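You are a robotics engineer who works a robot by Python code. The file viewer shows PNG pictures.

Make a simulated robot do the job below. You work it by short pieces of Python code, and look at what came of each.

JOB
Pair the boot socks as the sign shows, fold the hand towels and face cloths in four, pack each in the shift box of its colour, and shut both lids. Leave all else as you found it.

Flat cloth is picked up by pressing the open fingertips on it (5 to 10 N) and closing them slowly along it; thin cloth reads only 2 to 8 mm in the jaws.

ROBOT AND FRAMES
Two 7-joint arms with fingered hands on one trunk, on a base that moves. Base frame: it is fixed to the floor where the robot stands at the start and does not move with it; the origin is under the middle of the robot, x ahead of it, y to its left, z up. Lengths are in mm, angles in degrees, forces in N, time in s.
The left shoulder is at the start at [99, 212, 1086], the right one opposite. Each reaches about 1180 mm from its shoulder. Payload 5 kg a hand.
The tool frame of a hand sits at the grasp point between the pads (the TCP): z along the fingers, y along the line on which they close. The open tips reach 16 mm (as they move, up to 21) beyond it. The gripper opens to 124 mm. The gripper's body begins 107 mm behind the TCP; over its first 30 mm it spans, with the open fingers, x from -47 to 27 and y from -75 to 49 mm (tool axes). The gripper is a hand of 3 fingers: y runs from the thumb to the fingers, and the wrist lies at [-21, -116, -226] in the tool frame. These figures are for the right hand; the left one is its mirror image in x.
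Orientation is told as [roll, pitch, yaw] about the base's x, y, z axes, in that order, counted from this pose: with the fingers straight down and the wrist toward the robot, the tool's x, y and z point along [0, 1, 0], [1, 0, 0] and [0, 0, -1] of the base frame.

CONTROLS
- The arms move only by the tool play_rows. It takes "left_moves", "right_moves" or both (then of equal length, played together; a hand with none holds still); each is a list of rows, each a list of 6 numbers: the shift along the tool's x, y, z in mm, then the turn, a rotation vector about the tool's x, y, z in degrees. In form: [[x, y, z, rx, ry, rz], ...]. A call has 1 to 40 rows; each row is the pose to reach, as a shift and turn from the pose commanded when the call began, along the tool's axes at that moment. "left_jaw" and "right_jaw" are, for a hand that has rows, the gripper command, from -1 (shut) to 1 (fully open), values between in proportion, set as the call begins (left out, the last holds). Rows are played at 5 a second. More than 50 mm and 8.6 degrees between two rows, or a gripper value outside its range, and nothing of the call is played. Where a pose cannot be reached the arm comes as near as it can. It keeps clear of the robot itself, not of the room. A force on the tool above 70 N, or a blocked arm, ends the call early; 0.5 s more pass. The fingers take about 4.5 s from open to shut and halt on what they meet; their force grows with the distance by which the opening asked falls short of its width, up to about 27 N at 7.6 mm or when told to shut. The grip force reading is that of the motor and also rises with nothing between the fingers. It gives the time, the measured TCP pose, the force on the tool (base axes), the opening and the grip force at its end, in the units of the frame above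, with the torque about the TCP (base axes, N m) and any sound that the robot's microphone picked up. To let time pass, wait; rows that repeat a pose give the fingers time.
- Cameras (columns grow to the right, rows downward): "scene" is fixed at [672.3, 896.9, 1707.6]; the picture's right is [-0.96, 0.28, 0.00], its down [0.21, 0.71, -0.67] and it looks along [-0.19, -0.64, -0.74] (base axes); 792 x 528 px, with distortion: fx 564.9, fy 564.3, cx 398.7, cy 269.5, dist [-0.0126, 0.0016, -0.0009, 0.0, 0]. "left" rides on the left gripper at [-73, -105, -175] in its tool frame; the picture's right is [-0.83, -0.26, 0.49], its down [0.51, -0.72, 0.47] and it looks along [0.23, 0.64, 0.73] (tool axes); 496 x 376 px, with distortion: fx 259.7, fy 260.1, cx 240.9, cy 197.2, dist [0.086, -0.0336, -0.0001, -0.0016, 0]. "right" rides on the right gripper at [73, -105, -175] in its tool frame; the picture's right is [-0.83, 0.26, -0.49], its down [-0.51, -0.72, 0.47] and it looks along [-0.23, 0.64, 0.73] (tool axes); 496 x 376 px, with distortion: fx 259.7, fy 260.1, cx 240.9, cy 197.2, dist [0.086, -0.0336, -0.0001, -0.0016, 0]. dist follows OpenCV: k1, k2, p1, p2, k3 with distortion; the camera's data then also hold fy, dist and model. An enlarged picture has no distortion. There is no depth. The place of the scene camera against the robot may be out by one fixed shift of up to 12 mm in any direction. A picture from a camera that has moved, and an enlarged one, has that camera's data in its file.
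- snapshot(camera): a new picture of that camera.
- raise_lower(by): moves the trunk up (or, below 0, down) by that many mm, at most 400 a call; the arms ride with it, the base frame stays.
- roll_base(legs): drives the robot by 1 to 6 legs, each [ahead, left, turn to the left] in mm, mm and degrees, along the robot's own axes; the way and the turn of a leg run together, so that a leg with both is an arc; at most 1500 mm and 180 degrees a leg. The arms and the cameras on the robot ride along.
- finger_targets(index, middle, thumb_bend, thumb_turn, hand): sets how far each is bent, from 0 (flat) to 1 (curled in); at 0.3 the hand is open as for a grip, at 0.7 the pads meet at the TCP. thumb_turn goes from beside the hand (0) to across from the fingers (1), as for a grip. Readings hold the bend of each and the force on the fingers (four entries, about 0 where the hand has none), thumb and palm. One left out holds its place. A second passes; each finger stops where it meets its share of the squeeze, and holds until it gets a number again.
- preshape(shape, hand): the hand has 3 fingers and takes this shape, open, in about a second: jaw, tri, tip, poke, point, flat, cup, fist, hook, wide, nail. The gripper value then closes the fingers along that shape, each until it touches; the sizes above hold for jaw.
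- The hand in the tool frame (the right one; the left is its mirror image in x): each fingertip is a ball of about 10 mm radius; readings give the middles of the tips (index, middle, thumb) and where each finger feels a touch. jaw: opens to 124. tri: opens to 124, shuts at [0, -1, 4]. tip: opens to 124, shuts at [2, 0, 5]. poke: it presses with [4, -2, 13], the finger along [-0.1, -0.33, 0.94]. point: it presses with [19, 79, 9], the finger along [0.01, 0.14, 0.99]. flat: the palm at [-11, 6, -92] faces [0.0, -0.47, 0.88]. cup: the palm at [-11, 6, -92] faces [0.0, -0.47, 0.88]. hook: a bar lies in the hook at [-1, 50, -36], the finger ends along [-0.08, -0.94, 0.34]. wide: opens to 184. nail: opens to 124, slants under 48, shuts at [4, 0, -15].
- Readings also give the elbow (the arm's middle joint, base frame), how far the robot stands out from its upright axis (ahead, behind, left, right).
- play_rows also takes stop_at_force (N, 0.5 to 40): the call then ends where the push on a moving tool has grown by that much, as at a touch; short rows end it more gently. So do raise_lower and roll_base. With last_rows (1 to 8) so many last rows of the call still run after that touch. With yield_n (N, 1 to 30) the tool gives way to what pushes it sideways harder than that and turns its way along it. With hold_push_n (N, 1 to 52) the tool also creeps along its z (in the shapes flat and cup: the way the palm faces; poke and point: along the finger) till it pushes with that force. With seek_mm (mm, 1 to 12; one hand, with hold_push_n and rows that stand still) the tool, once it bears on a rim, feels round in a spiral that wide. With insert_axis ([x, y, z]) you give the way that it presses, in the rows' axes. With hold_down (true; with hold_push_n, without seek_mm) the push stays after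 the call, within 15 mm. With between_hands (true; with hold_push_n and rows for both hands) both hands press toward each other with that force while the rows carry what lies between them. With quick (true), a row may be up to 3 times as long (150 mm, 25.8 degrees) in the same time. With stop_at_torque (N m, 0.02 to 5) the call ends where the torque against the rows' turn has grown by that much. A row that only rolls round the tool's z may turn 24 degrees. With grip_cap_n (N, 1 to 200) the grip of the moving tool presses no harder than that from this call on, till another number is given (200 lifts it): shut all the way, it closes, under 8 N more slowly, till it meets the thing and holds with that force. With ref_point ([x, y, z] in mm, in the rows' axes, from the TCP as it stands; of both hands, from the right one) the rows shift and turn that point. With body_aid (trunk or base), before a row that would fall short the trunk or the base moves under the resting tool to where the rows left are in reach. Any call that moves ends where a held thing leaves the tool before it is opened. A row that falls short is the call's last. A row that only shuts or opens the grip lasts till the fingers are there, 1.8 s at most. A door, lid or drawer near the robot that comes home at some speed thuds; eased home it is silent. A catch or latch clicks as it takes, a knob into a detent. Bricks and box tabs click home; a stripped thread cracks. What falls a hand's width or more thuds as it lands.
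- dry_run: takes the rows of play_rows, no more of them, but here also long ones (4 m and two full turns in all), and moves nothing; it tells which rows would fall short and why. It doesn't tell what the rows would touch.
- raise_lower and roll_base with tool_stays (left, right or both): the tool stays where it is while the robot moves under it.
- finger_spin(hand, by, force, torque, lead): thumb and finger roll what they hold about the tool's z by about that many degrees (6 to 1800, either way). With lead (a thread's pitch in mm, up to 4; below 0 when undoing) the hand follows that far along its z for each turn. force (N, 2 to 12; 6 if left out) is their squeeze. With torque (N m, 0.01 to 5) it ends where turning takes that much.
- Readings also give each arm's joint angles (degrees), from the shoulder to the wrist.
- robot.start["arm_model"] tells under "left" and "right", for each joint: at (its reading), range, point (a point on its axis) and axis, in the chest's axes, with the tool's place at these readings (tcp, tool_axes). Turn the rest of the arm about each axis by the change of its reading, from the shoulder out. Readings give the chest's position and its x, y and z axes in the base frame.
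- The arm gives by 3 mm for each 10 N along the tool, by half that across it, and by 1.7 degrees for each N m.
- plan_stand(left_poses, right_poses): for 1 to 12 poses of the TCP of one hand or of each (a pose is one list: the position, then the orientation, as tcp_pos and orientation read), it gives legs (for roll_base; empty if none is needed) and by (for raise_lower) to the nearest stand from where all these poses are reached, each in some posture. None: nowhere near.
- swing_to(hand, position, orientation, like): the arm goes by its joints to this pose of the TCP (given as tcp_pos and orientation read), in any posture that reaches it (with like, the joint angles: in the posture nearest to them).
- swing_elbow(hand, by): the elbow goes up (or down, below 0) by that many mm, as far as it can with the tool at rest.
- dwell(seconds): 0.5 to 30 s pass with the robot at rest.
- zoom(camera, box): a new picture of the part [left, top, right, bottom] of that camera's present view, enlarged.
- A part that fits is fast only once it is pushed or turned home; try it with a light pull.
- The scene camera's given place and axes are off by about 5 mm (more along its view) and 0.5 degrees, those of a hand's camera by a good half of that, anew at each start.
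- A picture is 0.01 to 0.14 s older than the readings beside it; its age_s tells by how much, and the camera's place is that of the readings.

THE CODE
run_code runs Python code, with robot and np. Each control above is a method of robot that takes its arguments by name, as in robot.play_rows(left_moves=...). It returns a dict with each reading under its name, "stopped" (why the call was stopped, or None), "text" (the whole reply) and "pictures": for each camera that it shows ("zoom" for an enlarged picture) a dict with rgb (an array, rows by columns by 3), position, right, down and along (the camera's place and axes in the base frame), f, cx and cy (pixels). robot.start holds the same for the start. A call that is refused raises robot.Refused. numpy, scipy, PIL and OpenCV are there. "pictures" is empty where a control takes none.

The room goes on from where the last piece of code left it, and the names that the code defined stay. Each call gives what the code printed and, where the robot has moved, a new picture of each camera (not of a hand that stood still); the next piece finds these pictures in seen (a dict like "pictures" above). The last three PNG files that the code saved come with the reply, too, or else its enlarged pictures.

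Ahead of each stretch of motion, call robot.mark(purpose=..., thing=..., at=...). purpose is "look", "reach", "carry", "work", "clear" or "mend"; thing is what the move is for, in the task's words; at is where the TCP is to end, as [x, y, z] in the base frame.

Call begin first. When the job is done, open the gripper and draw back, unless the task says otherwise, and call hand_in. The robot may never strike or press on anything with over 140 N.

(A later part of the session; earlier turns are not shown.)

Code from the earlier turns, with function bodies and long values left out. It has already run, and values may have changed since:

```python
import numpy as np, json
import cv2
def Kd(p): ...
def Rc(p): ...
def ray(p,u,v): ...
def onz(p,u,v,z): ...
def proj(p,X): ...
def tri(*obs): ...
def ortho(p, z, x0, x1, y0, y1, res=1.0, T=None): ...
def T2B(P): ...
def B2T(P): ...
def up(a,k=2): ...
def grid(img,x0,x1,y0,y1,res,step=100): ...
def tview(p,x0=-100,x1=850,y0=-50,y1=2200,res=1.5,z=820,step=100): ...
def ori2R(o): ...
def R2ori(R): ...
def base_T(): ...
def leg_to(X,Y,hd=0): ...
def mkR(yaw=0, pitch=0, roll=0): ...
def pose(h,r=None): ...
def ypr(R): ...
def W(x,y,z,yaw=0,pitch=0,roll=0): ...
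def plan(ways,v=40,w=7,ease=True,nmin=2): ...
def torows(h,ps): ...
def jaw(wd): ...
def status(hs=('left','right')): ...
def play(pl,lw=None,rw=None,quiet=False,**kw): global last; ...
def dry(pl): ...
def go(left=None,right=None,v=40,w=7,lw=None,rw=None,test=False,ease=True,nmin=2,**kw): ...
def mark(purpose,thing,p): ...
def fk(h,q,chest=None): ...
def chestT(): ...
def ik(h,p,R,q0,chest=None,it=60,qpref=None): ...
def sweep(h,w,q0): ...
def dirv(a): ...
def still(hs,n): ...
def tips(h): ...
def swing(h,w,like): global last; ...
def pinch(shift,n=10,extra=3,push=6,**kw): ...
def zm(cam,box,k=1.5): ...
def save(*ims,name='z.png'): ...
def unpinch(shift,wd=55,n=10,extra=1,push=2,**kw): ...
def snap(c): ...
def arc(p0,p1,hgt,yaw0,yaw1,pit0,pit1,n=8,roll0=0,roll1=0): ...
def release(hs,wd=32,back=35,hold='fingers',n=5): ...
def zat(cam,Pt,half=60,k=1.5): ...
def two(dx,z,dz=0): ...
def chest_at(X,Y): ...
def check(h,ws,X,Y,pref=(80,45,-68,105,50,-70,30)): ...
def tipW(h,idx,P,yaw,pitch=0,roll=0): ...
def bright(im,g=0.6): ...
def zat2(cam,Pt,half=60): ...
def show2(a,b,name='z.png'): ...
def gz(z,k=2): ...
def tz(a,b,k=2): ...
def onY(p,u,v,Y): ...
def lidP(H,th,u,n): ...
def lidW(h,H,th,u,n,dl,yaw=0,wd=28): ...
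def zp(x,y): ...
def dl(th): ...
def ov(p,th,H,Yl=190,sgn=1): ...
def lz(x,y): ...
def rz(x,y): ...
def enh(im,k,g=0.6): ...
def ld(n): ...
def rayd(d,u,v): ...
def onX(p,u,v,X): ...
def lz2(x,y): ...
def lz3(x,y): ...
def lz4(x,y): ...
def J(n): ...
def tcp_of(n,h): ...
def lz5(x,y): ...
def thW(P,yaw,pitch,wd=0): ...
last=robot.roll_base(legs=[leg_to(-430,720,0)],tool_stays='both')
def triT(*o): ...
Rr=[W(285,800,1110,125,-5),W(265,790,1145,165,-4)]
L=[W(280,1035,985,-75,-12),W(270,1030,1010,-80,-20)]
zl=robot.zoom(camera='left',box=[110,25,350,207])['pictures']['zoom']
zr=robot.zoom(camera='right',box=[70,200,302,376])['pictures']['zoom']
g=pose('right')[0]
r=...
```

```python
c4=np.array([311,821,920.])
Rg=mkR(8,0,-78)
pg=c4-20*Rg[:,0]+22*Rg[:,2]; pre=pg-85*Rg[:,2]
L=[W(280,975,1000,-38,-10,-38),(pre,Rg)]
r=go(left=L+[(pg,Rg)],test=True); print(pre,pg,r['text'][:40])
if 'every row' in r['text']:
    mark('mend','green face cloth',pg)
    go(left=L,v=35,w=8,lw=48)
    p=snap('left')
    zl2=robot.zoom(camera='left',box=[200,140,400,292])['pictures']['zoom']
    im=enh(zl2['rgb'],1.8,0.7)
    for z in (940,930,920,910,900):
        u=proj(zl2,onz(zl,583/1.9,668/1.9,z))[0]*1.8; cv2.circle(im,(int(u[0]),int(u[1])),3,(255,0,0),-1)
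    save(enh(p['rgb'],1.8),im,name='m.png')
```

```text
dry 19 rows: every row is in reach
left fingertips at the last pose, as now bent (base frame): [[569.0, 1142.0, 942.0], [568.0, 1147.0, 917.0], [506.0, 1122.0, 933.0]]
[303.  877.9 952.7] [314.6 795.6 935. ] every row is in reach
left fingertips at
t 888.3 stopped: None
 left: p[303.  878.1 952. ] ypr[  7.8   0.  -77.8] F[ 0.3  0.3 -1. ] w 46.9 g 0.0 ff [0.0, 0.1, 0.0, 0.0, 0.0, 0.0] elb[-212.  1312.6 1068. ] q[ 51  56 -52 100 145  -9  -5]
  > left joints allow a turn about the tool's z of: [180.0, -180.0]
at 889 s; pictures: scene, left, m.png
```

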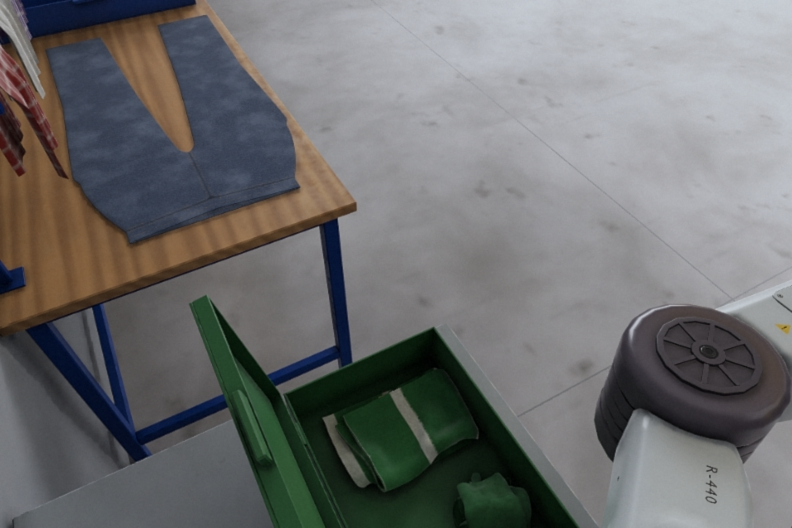

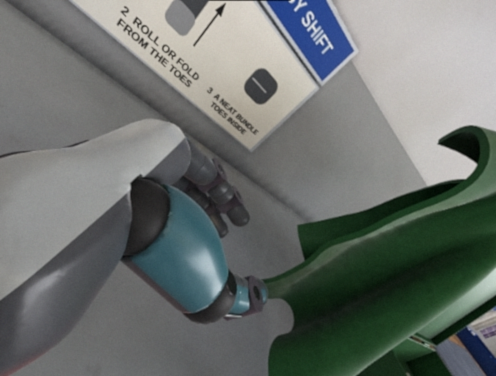

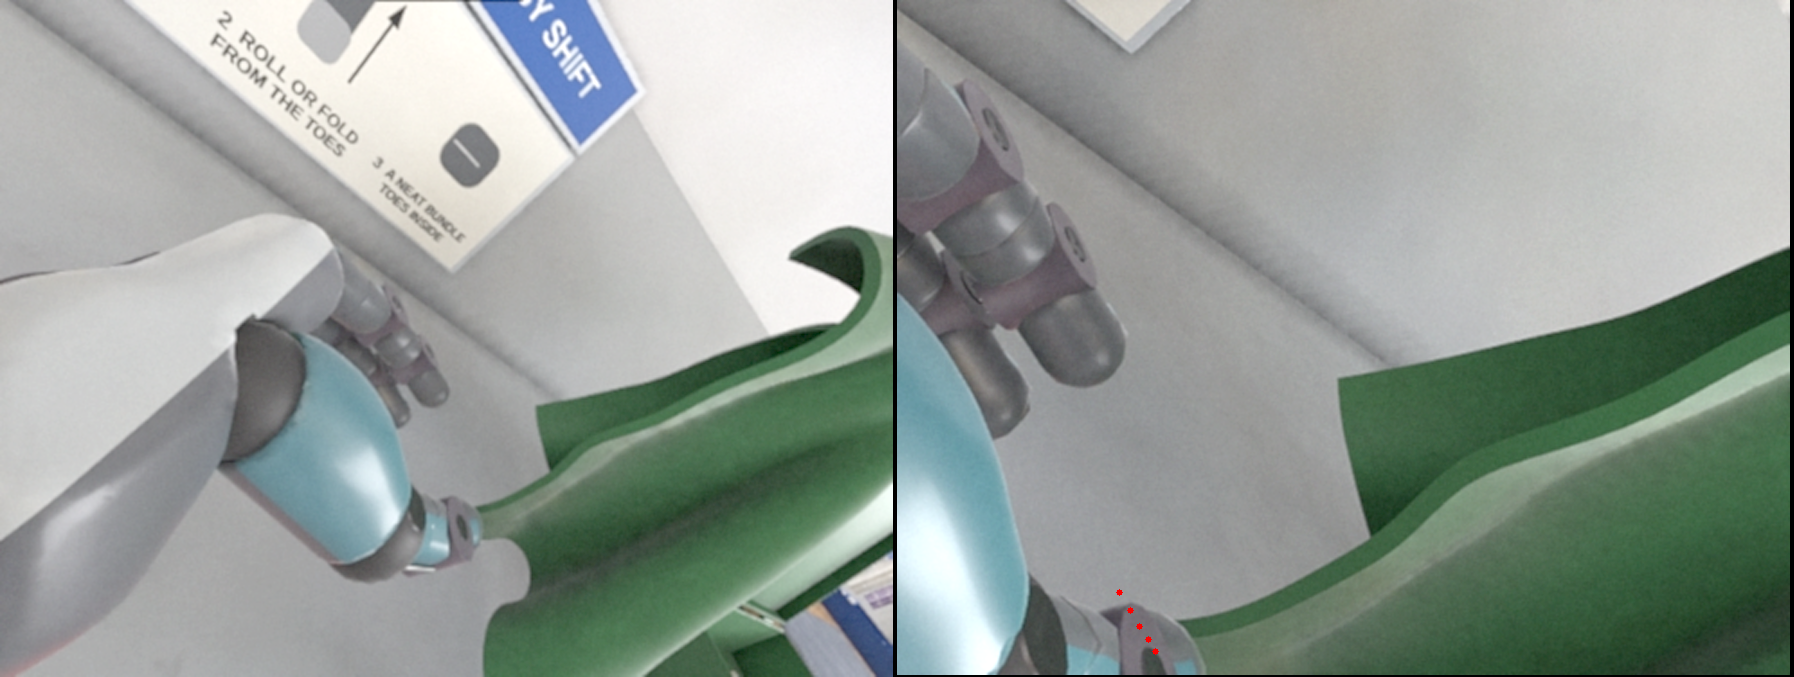

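```python
go(left=[(pg-6*Rg[:,2],Rg)],v=18)
p=snap('left')
zl3=robot.zoom(camera='left',box=[190,180,350,301])['pictures']['zoom']
im=enh(zl3['rgb'],1.8,0.7)
for z in (940,930,920,910,900):
    u=proj(zl3,onz(zl,583/1.9,668/1.9,z))[0]*1.8; cv2.circle(im,(int(u[0]),int(u[1])),3,(255,0,0),-1)
save(enh(zm('right',[70,200,330,376],1),1.8,0.9),im,name='m.png'); print(tips('left'))
```

```text
t 890.3 stopped: None
 left: p[314.4 801.4 936.8] ypr[  8.2  -0.1 -77.9] F[ 0.4  0.1 -0.7] w 46.9 g 0.1 ff [0.0, 0.1, 0.1, 0.0, 0.0, 0.0] elb[-168.6 1281.5 1055. ] q[ 58  50 -61  99 141  -1  -2]
  > left joints allow a turn about the tool's z of: [180.0, -180.0]
[[347.8 799.1 943.7]
 [347.6 804.9 920.3]
 [280.7 791.9 935.9]]
at 890 s; pictures: scene, left, m.png
```

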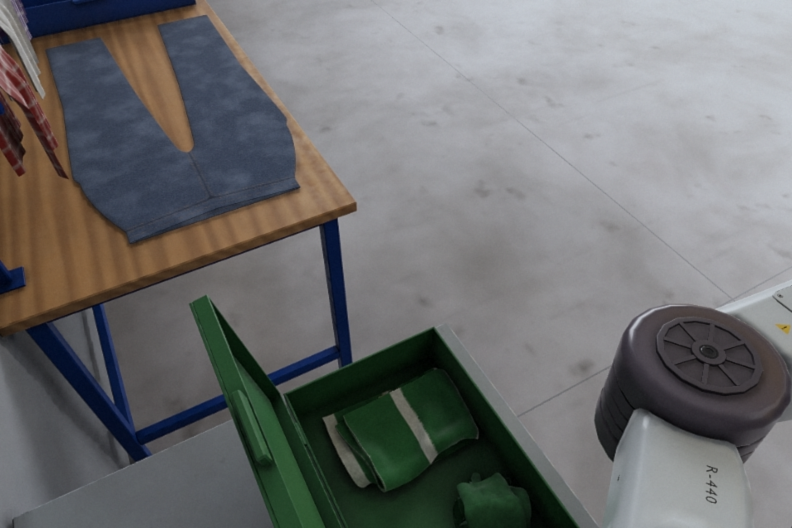

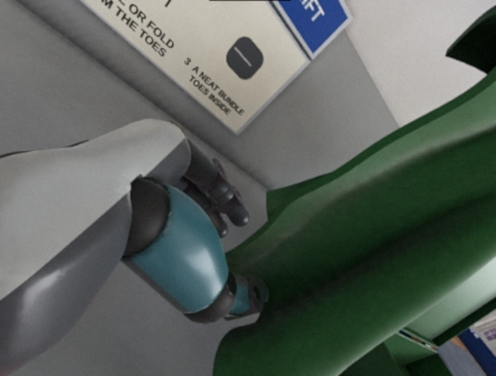

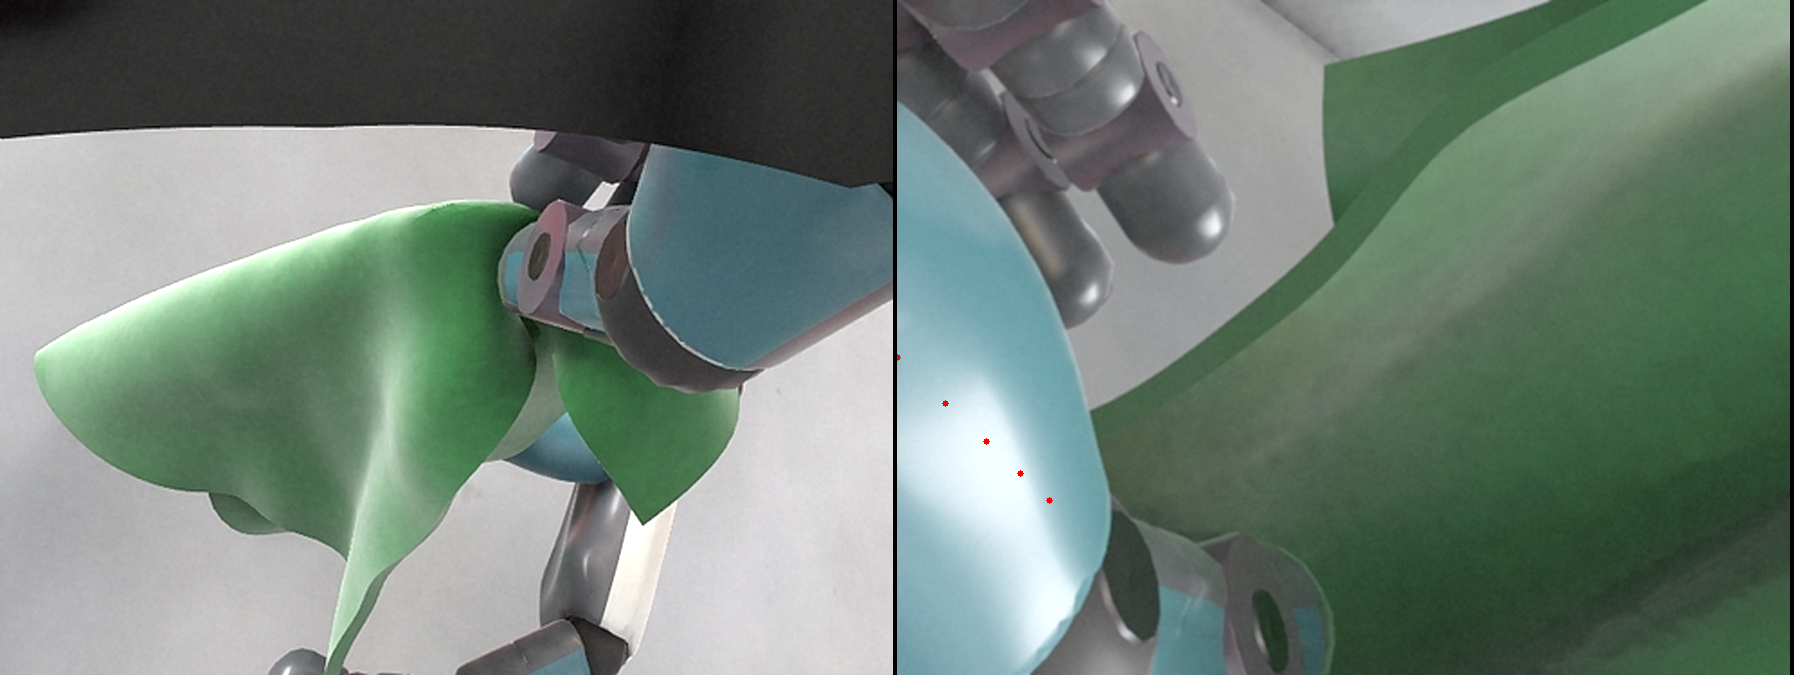

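```python
print('c2',triT((zl2,(1338-897)/1.8,380/1.8),(zl3,(1325-897)/1.8,65/1.8)))
play({'left':[(pg-3*Rg[:,2],Rg)]*10},lw=0)
p=snap('left')
save(enh(zm('right',[70,200,330,376],1),1.8,0.9),enh(p['rgb'],1.8),name='m.png')
```

```text
c2 (array([353.1, 799.2, 978.8]), [0.1, 0.1])
t 892.7 stopped: None
 left: p[313.3 798.4 935.1] ypr[  7.9   0.1 -78.1] F[ 0.3  0.4 -0.5] w 0.0 g 27.1 ff [0.0, 0.0, 0.1, 0.0, 0.0, 0.0] elb[-169.6 1278.5 1052. ] q[ 57  50 -61  99 141  -2  -2]
  > left_mean force: [0.29, 0.45, -0.95]
  > right_mean force: [0.01, 0.23, -0.42]
  > left joints allow a turn about the tool's z of: [180.0, -180.0]
at 893 s; pictures: scene, left, m.png
```

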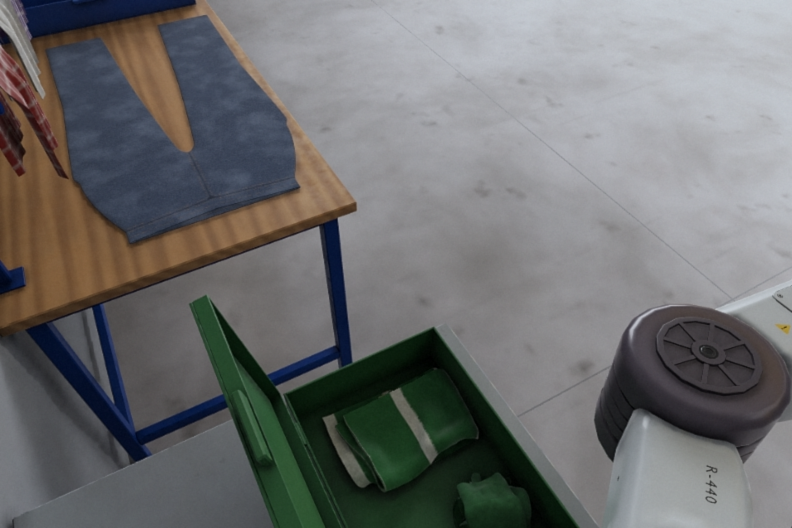

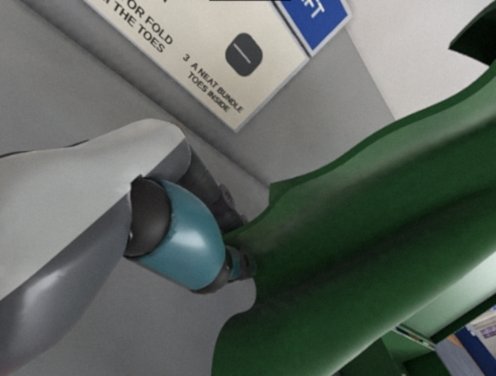

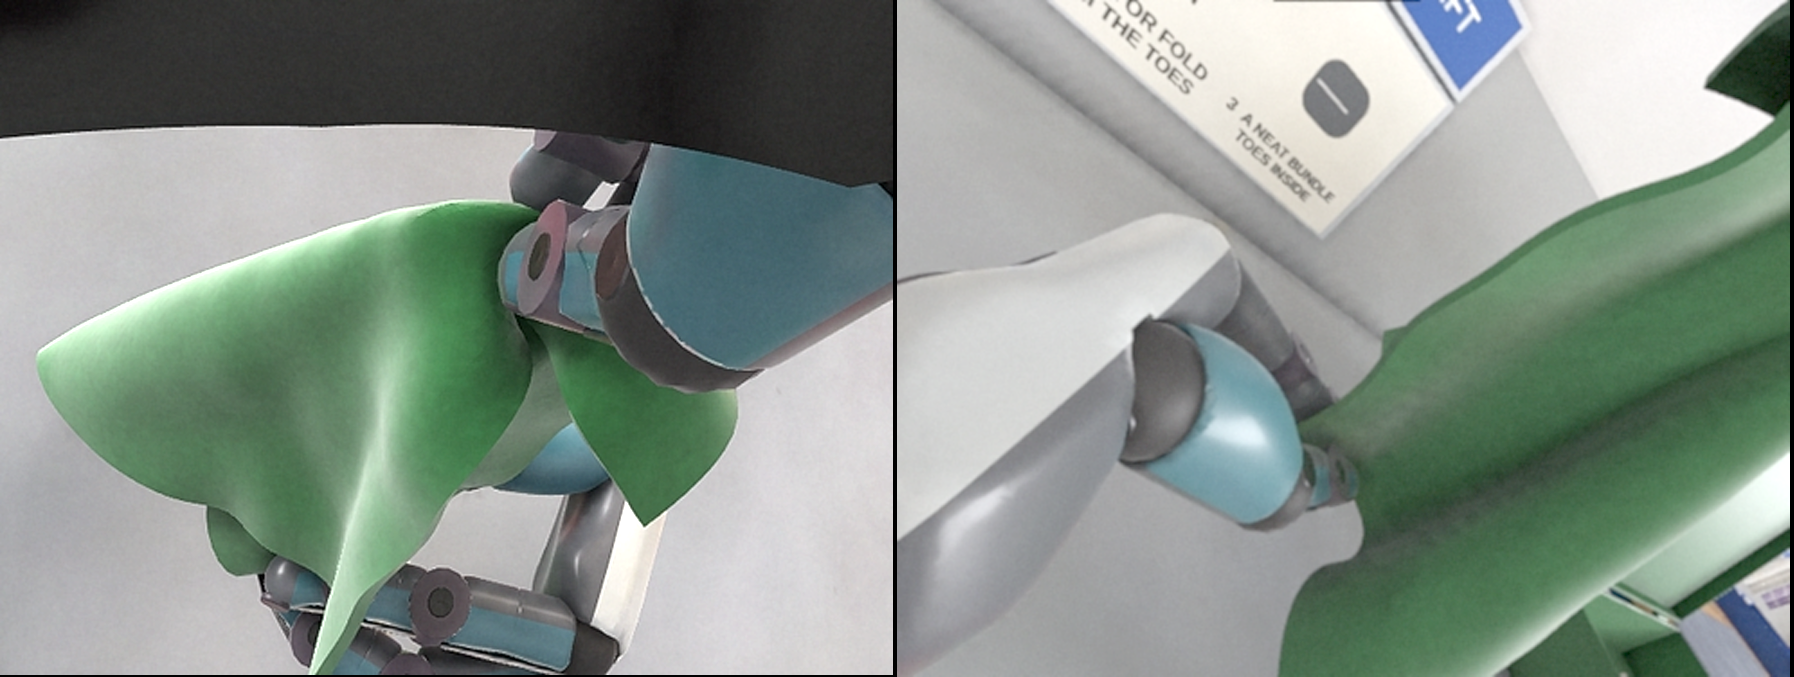

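```python
L=[W(325,865,975,6,0,-62),W(340,905,1050,4,0,-42),W(355,915,1130,4,0,-20)]
Rr=[W(275,755,1130,140,-2),W(295,730,1100,115,-3),W(320,735,1065,90,-5)]
for a,b in zip(L,Rr): print(np.linalg.norm(a[0]-b[0]).round())
L2=[W(370,895,1175,15,4,-8),W(380,870,1200,28,8,0)]
R2=[W(315,680,1040,55,-3,8),W(300,625,1005,10,0,25)]
r=go(left=L+L2,right=Rr+R2,test=True); print(r['text'][:40])
if 'every row' in r['text']:
    mark('mend','green face cloth',L2[-1][0])
    go(left=L,right=Rr,v=22,w=6)
    play(still(['right'],5),rw=58,quiet=True)
    go(left=L2,right=R2,v=25,w=7)
    if last['stopped']: go(left=L2[1:],right=R2[1:],v=25,w=7)
    q2=snap('right');p=snap('left')
    save(enh(p['rgb'],1.8),enh(q2['rgb'],1.8),name='n.png')
```

```text
197.0
187.0
195.0
dry 24 rows: every row is in reach
left fingertips at the last pose, as now bent (base frame): [[593.0, 1220.0, 1194.0], [577.0, 1237.0, 1195.0], [574.0, 1218.0, 1197.0]]
right fingertips at the last pose, as now bent (base frame): [[561.0, 980.0, 1003.0], [566.0, 959.0, 995.0], [545.0, 967.0, 1002.0]]
every row is in reach
left fingertips at
t 898.7 stopped: None
 left: p[ 354.3  913.9 1128.9] ypr[  4.1   0.  -19.8] F[-0.1 -4.8 -4. ] w 0.0 g 26.6 ff [0.1, 0.0, 0.0, 0.1, 0.0, 0.0] elb[ -74.4 1272.  1161. ] q[ 81  48 -46 105  58 -77  55]
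 right: p[ 320.7  736.7 1066.3] ypr[90.1 -5.5 -0.1] F[0.8 5.  2.4] w 0.0 g 27.2 ff [0.1, 0.1, 0.0, 0.1, 0.1, 0.0] elb[  41.1  274.6 1289. ] q[108  34 -90  85 118 -57 -47]
  > left joints allow a turn about the tool's z of: [200.0, -130.0]
  > right joints allow a turn about the tool's z of: [200.0, -130.0]
t 904.7 stopped: None
 left: p[ 379.2  870.6 1199.4] ypr[27.6  7.9 -0.1] F[ 0.   0.5 -1.2] w 0.0 g 27.1 ff [0.0, 0.1, 0.0, 0.0, 0.1, 0.0] elb[  35.1 1169.7 1275. ] q[ 104   34  -64   92   55 -106   73]
 right: p[ 299.6  622.9 1003.6] ypr[ 9.9  0.2 24.6] F[-0.3 -0.5 -0.8] w 57.8 g 0.0 ff [0.1, 0.0, 0.0, 0.0, 0.1, 0.0] elb[ -56.5  151.8 1308.9] q[ 112   52 -106  109   65  -36   68]
  > left joints allow a turn about the tool's z of: [160.0, -100.0]
  > right joints allow a turn about the tool's z of: [160.0, -20.0]
at 905 s; pictures: scene, right, left, n.png
```

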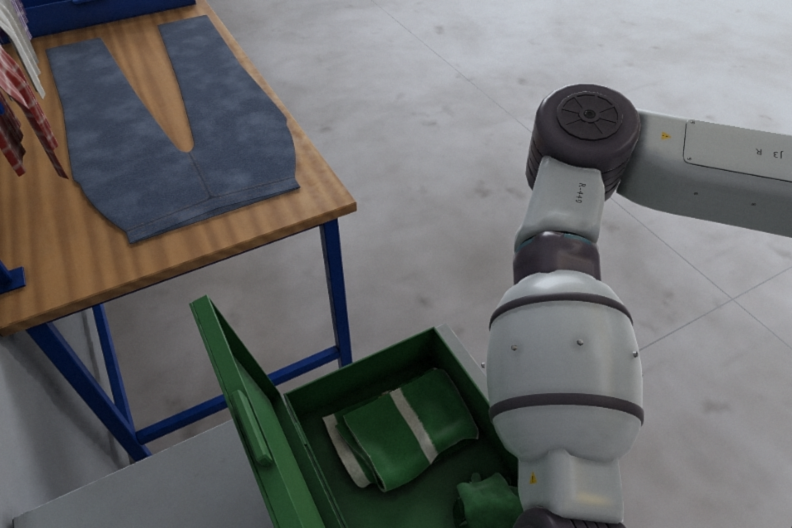

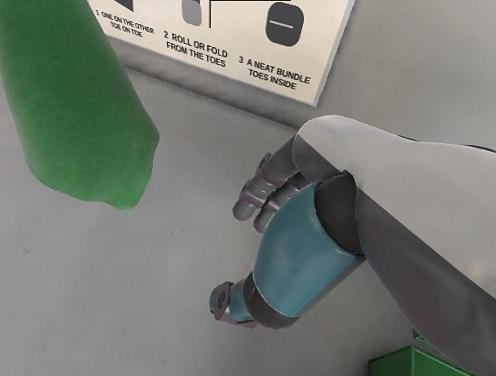

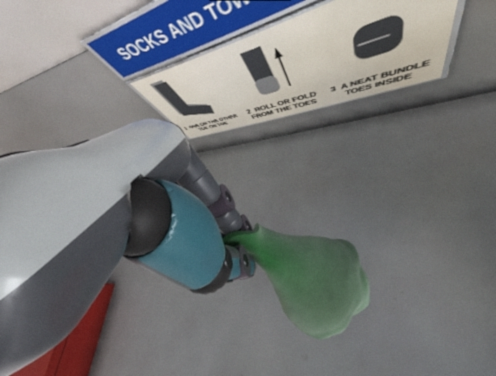

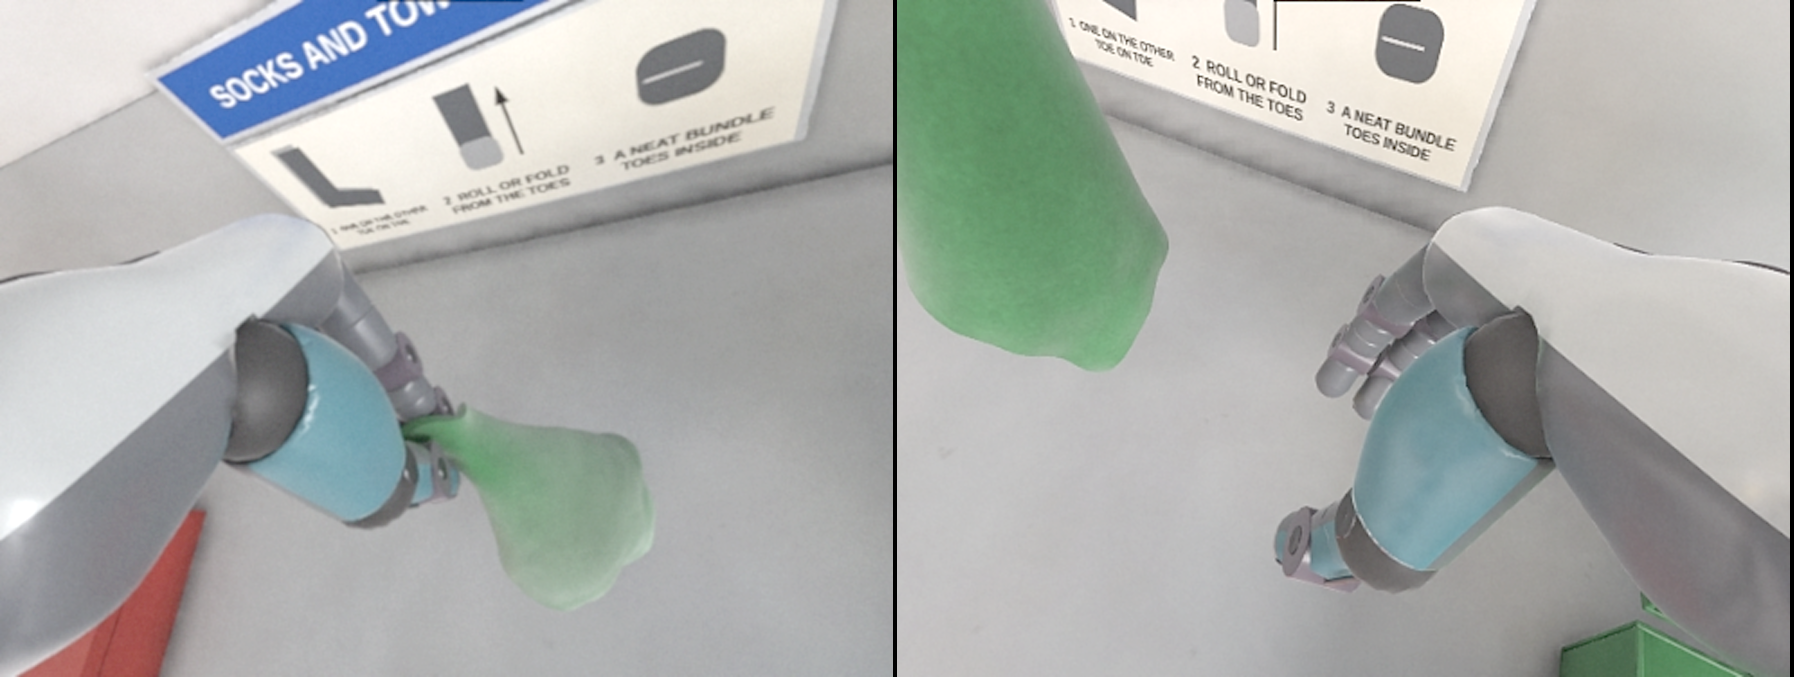

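```python
L=[W(378,865,1200,-20,5,0),W(375,860,1200,-72,2,0)]
r=go(left=L,test=True); print(r['text'][:40])
if 'every row' in r['text']:
    mark('mend','green face cloth',L[-1][0])
    go(left=L,v=22,w=6)
    import time; time.sleep(3)
    q2=snap('right');p=snap('left')
    save(enh(p['rgb'],1.8),enh(q2['rgb'],1.8),name='o.png')
```

```text
dry 16 rows: every row is in reach
left fingertips at the last pose, as now bent (base frame): [[578.0, 1205.0, 1195.0], [598.0, 1218.0, 1196.0], [579.0, 1223.0, 1197.0]]
every row is in reach
left fingertips at
t 913.2 stopped: None
 left: p[ 375.8  859.5 1201.1] ypr[-71.8   2.1  -0.2] F[ 0.5 -0.  -1.4] w 0.0 g 26.6 ff [0.1, 0.0, 0.0, 0.1, 0.1, 0.1] elb[  23.8 1183.8 1245. ] q[ 99  35 -54  79  93 -86 -30]
  > left joints allow a turn about the tool's z of: [100.0, -220.0]
at 914 s; pictures: scene, left, o.png
```

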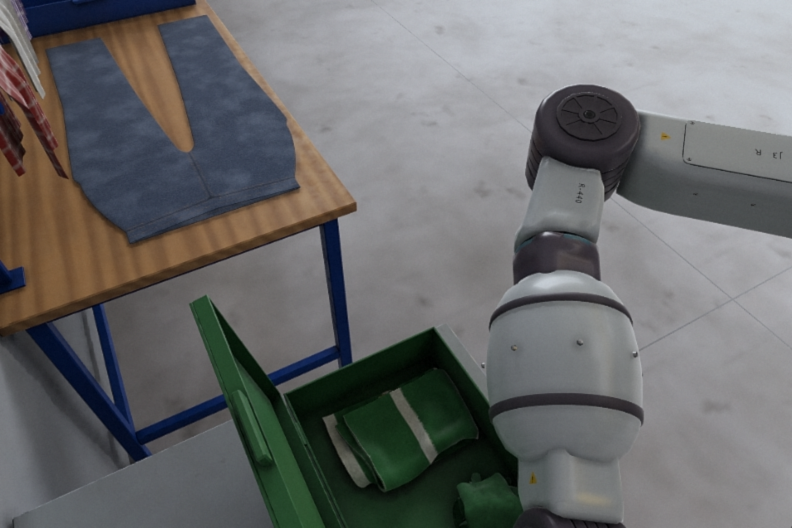

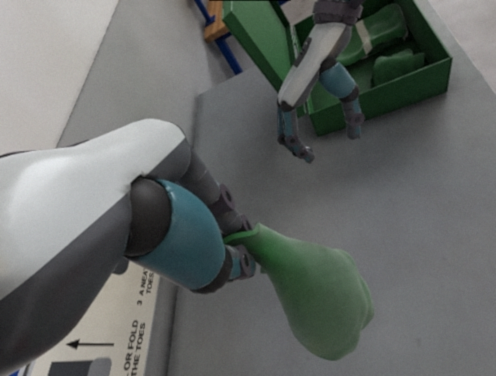

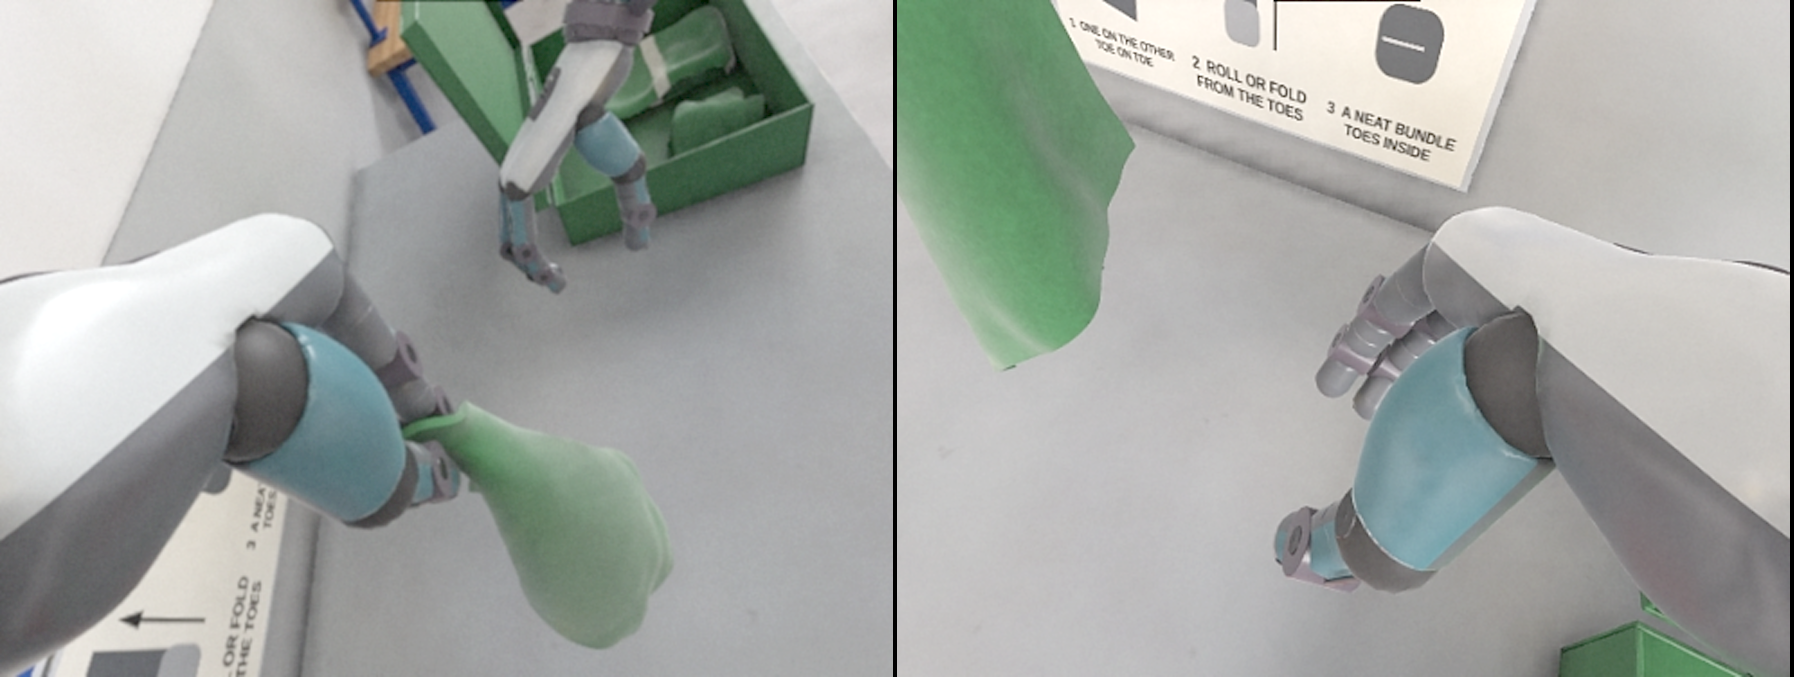

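```python
zr=robot.zoom(camera='right',box=[0,0,280,212])['pictures']['zoom']
zl=robot.zoom(camera='left',box=[210,205,410,357])['pictures']['zoom']
save(enh(zl['rgb'],1.9,0.9),enh(zr['rgb'],1.9,0.9),name='k.png')
g=pose('left')[0]
for z in (1020,1000,980,960,940):
    c=B2T(onz(q2,237/1.8,146/1.8,z)); print(c.round(), np.linalg.norm(c-g).round(), (proj(zl,T2B(c))[0]*1.9).round())
```

```text
[ 440.  843. 1020.] 193.0 [244. 381.]
[ 467.  871. 1000.] 221.0 [196. 494.]
[495. 899. 980.] 254.0 [150. 600.]
[522. 927. 960.] 290.0 [107. 700.]
[550. 955. 940.] 328.0 [ 66. 795.]
at 914 s; pictures: k.png
```

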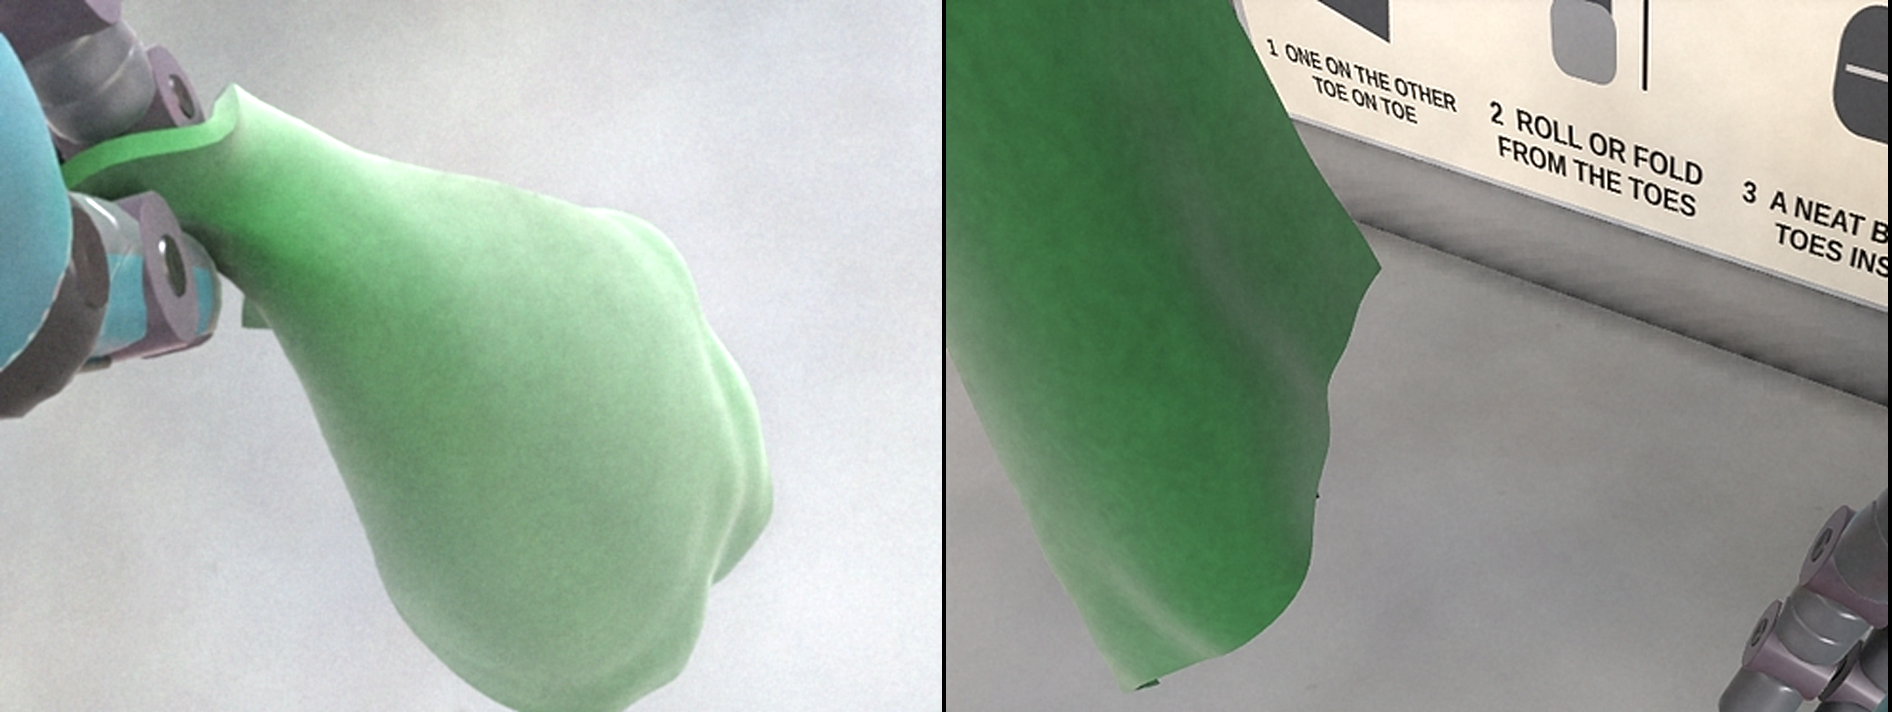

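```python
print(triT((zl,243/1.9,327/1.9),(zr,(1380-946)/1.9,267/1.9)))
c1r,_=triT((zl,243/1.9,327/1.9),(zr,(1380-946)/1.9,267/1.9))
gL,RLn=pose('left'); c1_tool=(c1r-gL)@RLn
Lw=W(320,950,1200,-120,2,0)
c1=Lw[0]+Lw[1]@c1_tool; print('c1 then',c1)
Rg=mkR(40,0,66); pg=c1+20*Rg[:,0]+22*Rg[:,2]; pre=pg-125*Rg[:,2]
L=[W(350,905,1200,-96,2,0),Lw]; Rr=[W(350,700,1040,25,0,45),(pre,Rg)]
r=go(left=L+[Lw],right=Rr+[(pg,Rg)],test=True); print(pre,pg,'wrist',pre+Rg@[-21,-116,-226],r['text'][:300])
```

```text
(array([ 432.2,  831.2, 1029.3]), [3.1, 3.1])
c1 then [ 336.9  888.6 1028.4]
dry 13 rows: every row is in reach
left fingertips at the last pose, as now bent (base frame): [[501.0, 1288.0, 1194.0], [523.0, 1282.0, 1195.0], [515.0, 1299.0, 1195.0]]
right fingertips at the last pose, as now bent (base frame): [[535.0, 1286.0, 1043.0], [542.0, 1280.0, 1022.0], [490.0, 1221.0, 1036.0]]
[ 392.2  822.7 1088.6] [ 318.8  910.2 1037.8] wrist [ 441.5  583.5 1161.3] every row is in reach
left fingertips at the last pose, as now bent (base frame): [[501.0, 1288.0, 1194.0], [523.0, 1282.0, 1195.0], [515.0, 1299.0, 1195.0]]
right fingertips at the last pose, as now bent (base frame): [[535.0, 1286.0, 1043.0], [542.0, 1280.0, 1022.0], [490.0, 1221.0, 1036.0]]
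at 914 s; pictures: scene
```

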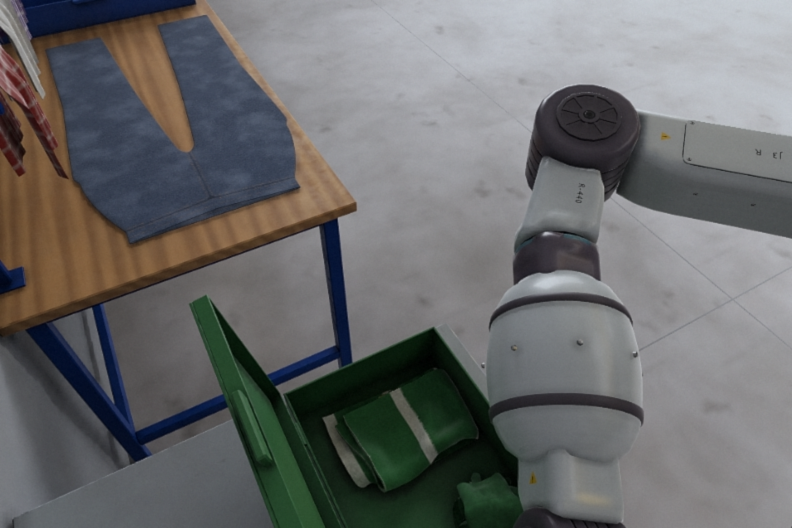

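```python
Lw=W(290,1010,1200,-120,2,0)
c1=Lw[0]+Lw[1]@c1_tool
pg=c1+20*Rg[:,0]+22*Rg[:,2]; pre=pg-115*Rg[:,2]
L=[W(332,945,1200,-96,2,0),Lw]; Rr=[W(305,785,1050,25,0,45),(pre,Rg)]
r=go(left=L+[Lw],right=Rr+[(pg,Rg)],test=True); print(pre,pg,[ (a[0]+a[1]@[-21,-116,-226]).round() for a in Rr],r['text'][:40])
if 'every row' in r['text']:
    mark('mend','green face cloth',pg)
    go(left=L,right=Rr,v=25,w=5)
    time.sleep(3)
    q2=snap('right');p=snap('left')
    im=enh(q2['rgb'],1.8); u=proj(q2,T2B(c1))[0]*1.8; cv2.circle(im,(int(u[0]),int(u[1])),3,(255,0,0),-1)
    save(enh(p['rgb'],1.8),im,name='o.png')
```

```text
dry 13 rows: every row is in reach
left fingertips at the last pose, as now bent (base frame): [[458.0, 1340.0, 1194.0], [481.0, 1334.0, 1195.0], [472.0, 1351.0, 1195.0]]
right fingertips at the last pose, as now bent (base frame): [[492.0, 1338.0, 1043.0], [500.0, 1333.0, 1022.0], [448.0, 1273.0, 1036.0]]
[ 356.3  889.7 1084.5] [ 288.8  970.2 1037.8] [array([ 274.,  578., 1195.]), array([ 406.,  650., 1157.])] every row is in reach
left fingertips at
t 917.8 stopped: None
 left: p[ 289.9 1010.  1198.6] ypr[-120.     2.    -0.1] F[ 0.4 -0.2 -1.1] w 0.0 g 27.5 ff [0.0, 0.0, 0.0, 0.0, 0.0, 0.0] elb[ -24.1 1253.9 1283. ] q[ 104   46  -64   76  117 -108  -80]
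 right: p[ 355.6  889.5 1084. ] ypr[39.8  0.  65.9] F[-1.  -0.1 -0.7] w 57.8 g 0.1 ff [0.0, 0.0, 0.0, 0.0, 0.0, 0.0] elb[  59.8  373.  1161.9] q[ 91  21 -74  67 134 -50   3]
  > left joints allow a turn about the tool's z of: [80.0, -260.0]
  > right joints allow a turn about the tool's z of: [120.0, -60.0]
at 921 s; pictures: scene, right, left, o.png
```

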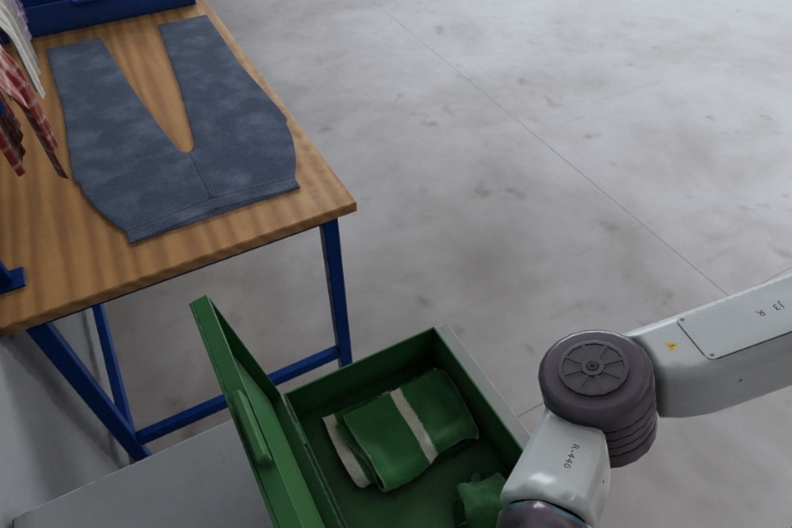

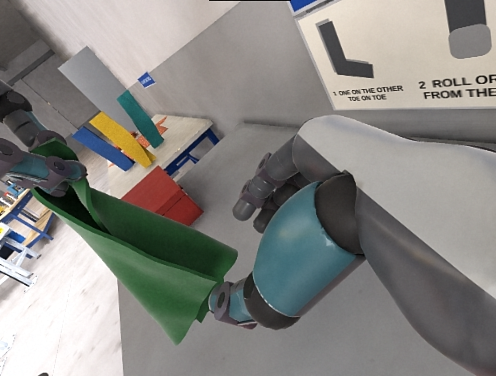

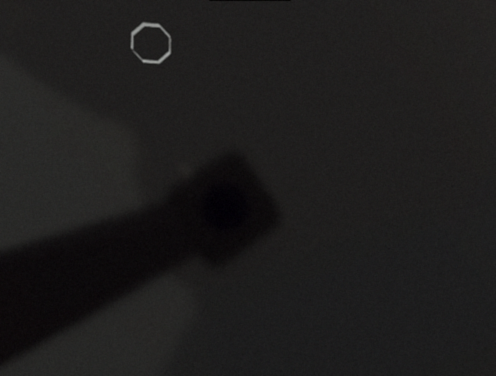

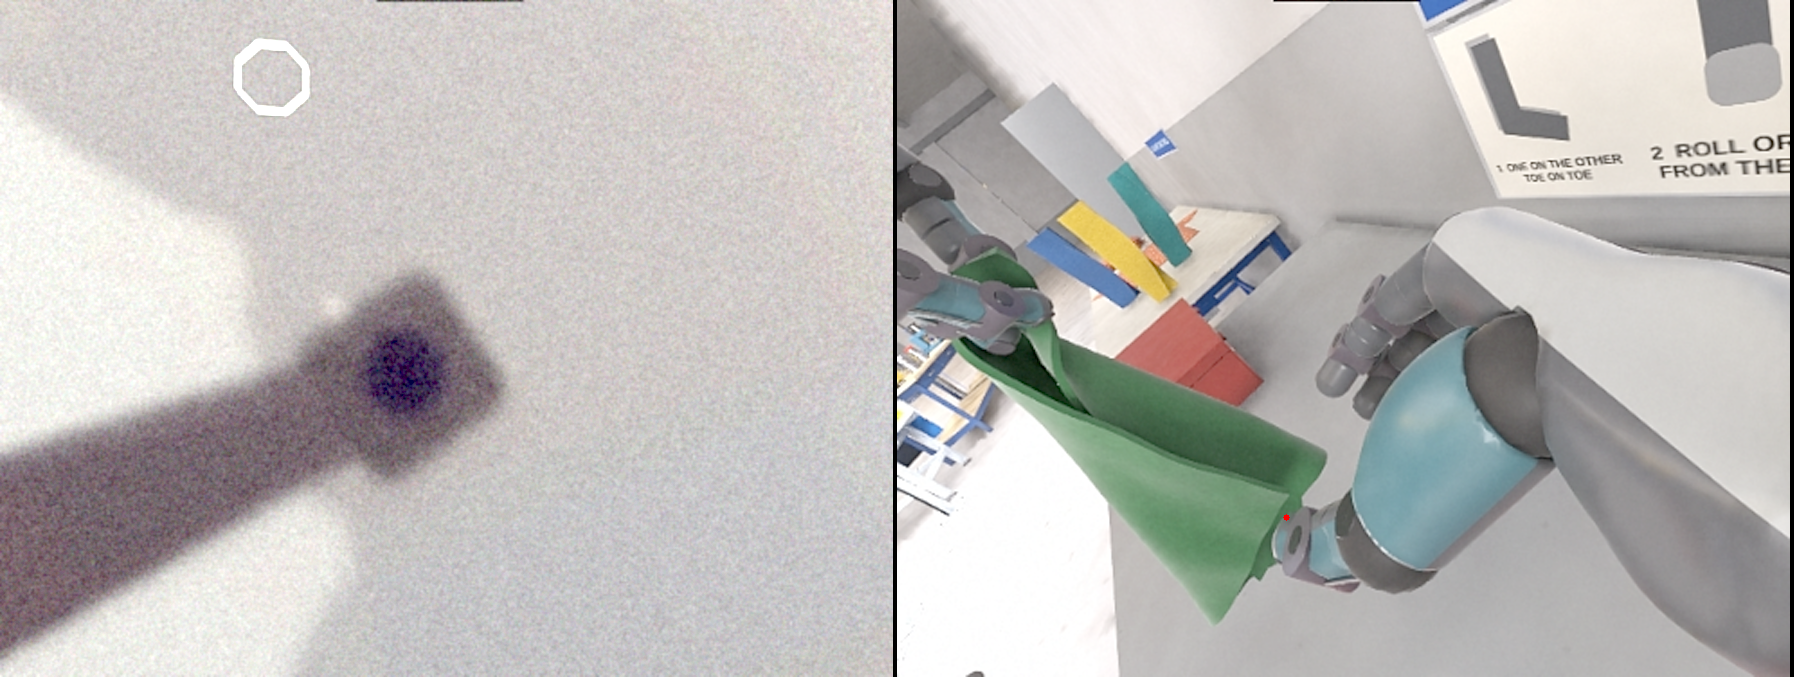

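```python
zr1=robot.zoom(camera='right',box=[100,210,280,346])['pictures']['zoom']
go(right=[(pg-62*Rg[:,2]+12*Rg[:,1],Rg)],v=20,rw=50)
zr2=robot.zoom(camera='right',box=[100,200,300,352])['pictures']['zoom']
save(enh(zr1['rgb'],1.9,0.7),enh(zr2['rgb'],1.9,0.7),name='k.png')
```

```text
t 923.8 stopped: None
 right: p[ 334.3  934.8 1063.3] ypr[39.8  0.  65.9] F[-0.9 -0.  -0.7] w 50.2 g 0.1 ff [0.1, 0.1, 0.0, 0.0, 0.0, 0.1] elb[  60.8  392.2 1150.9] q[ 90  18 -76  68 132 -46   4]
  > right joints allow a turn about the tool's z of: [120.0, -60.0]
at 924 s; pictures: scene, right, k.png
```

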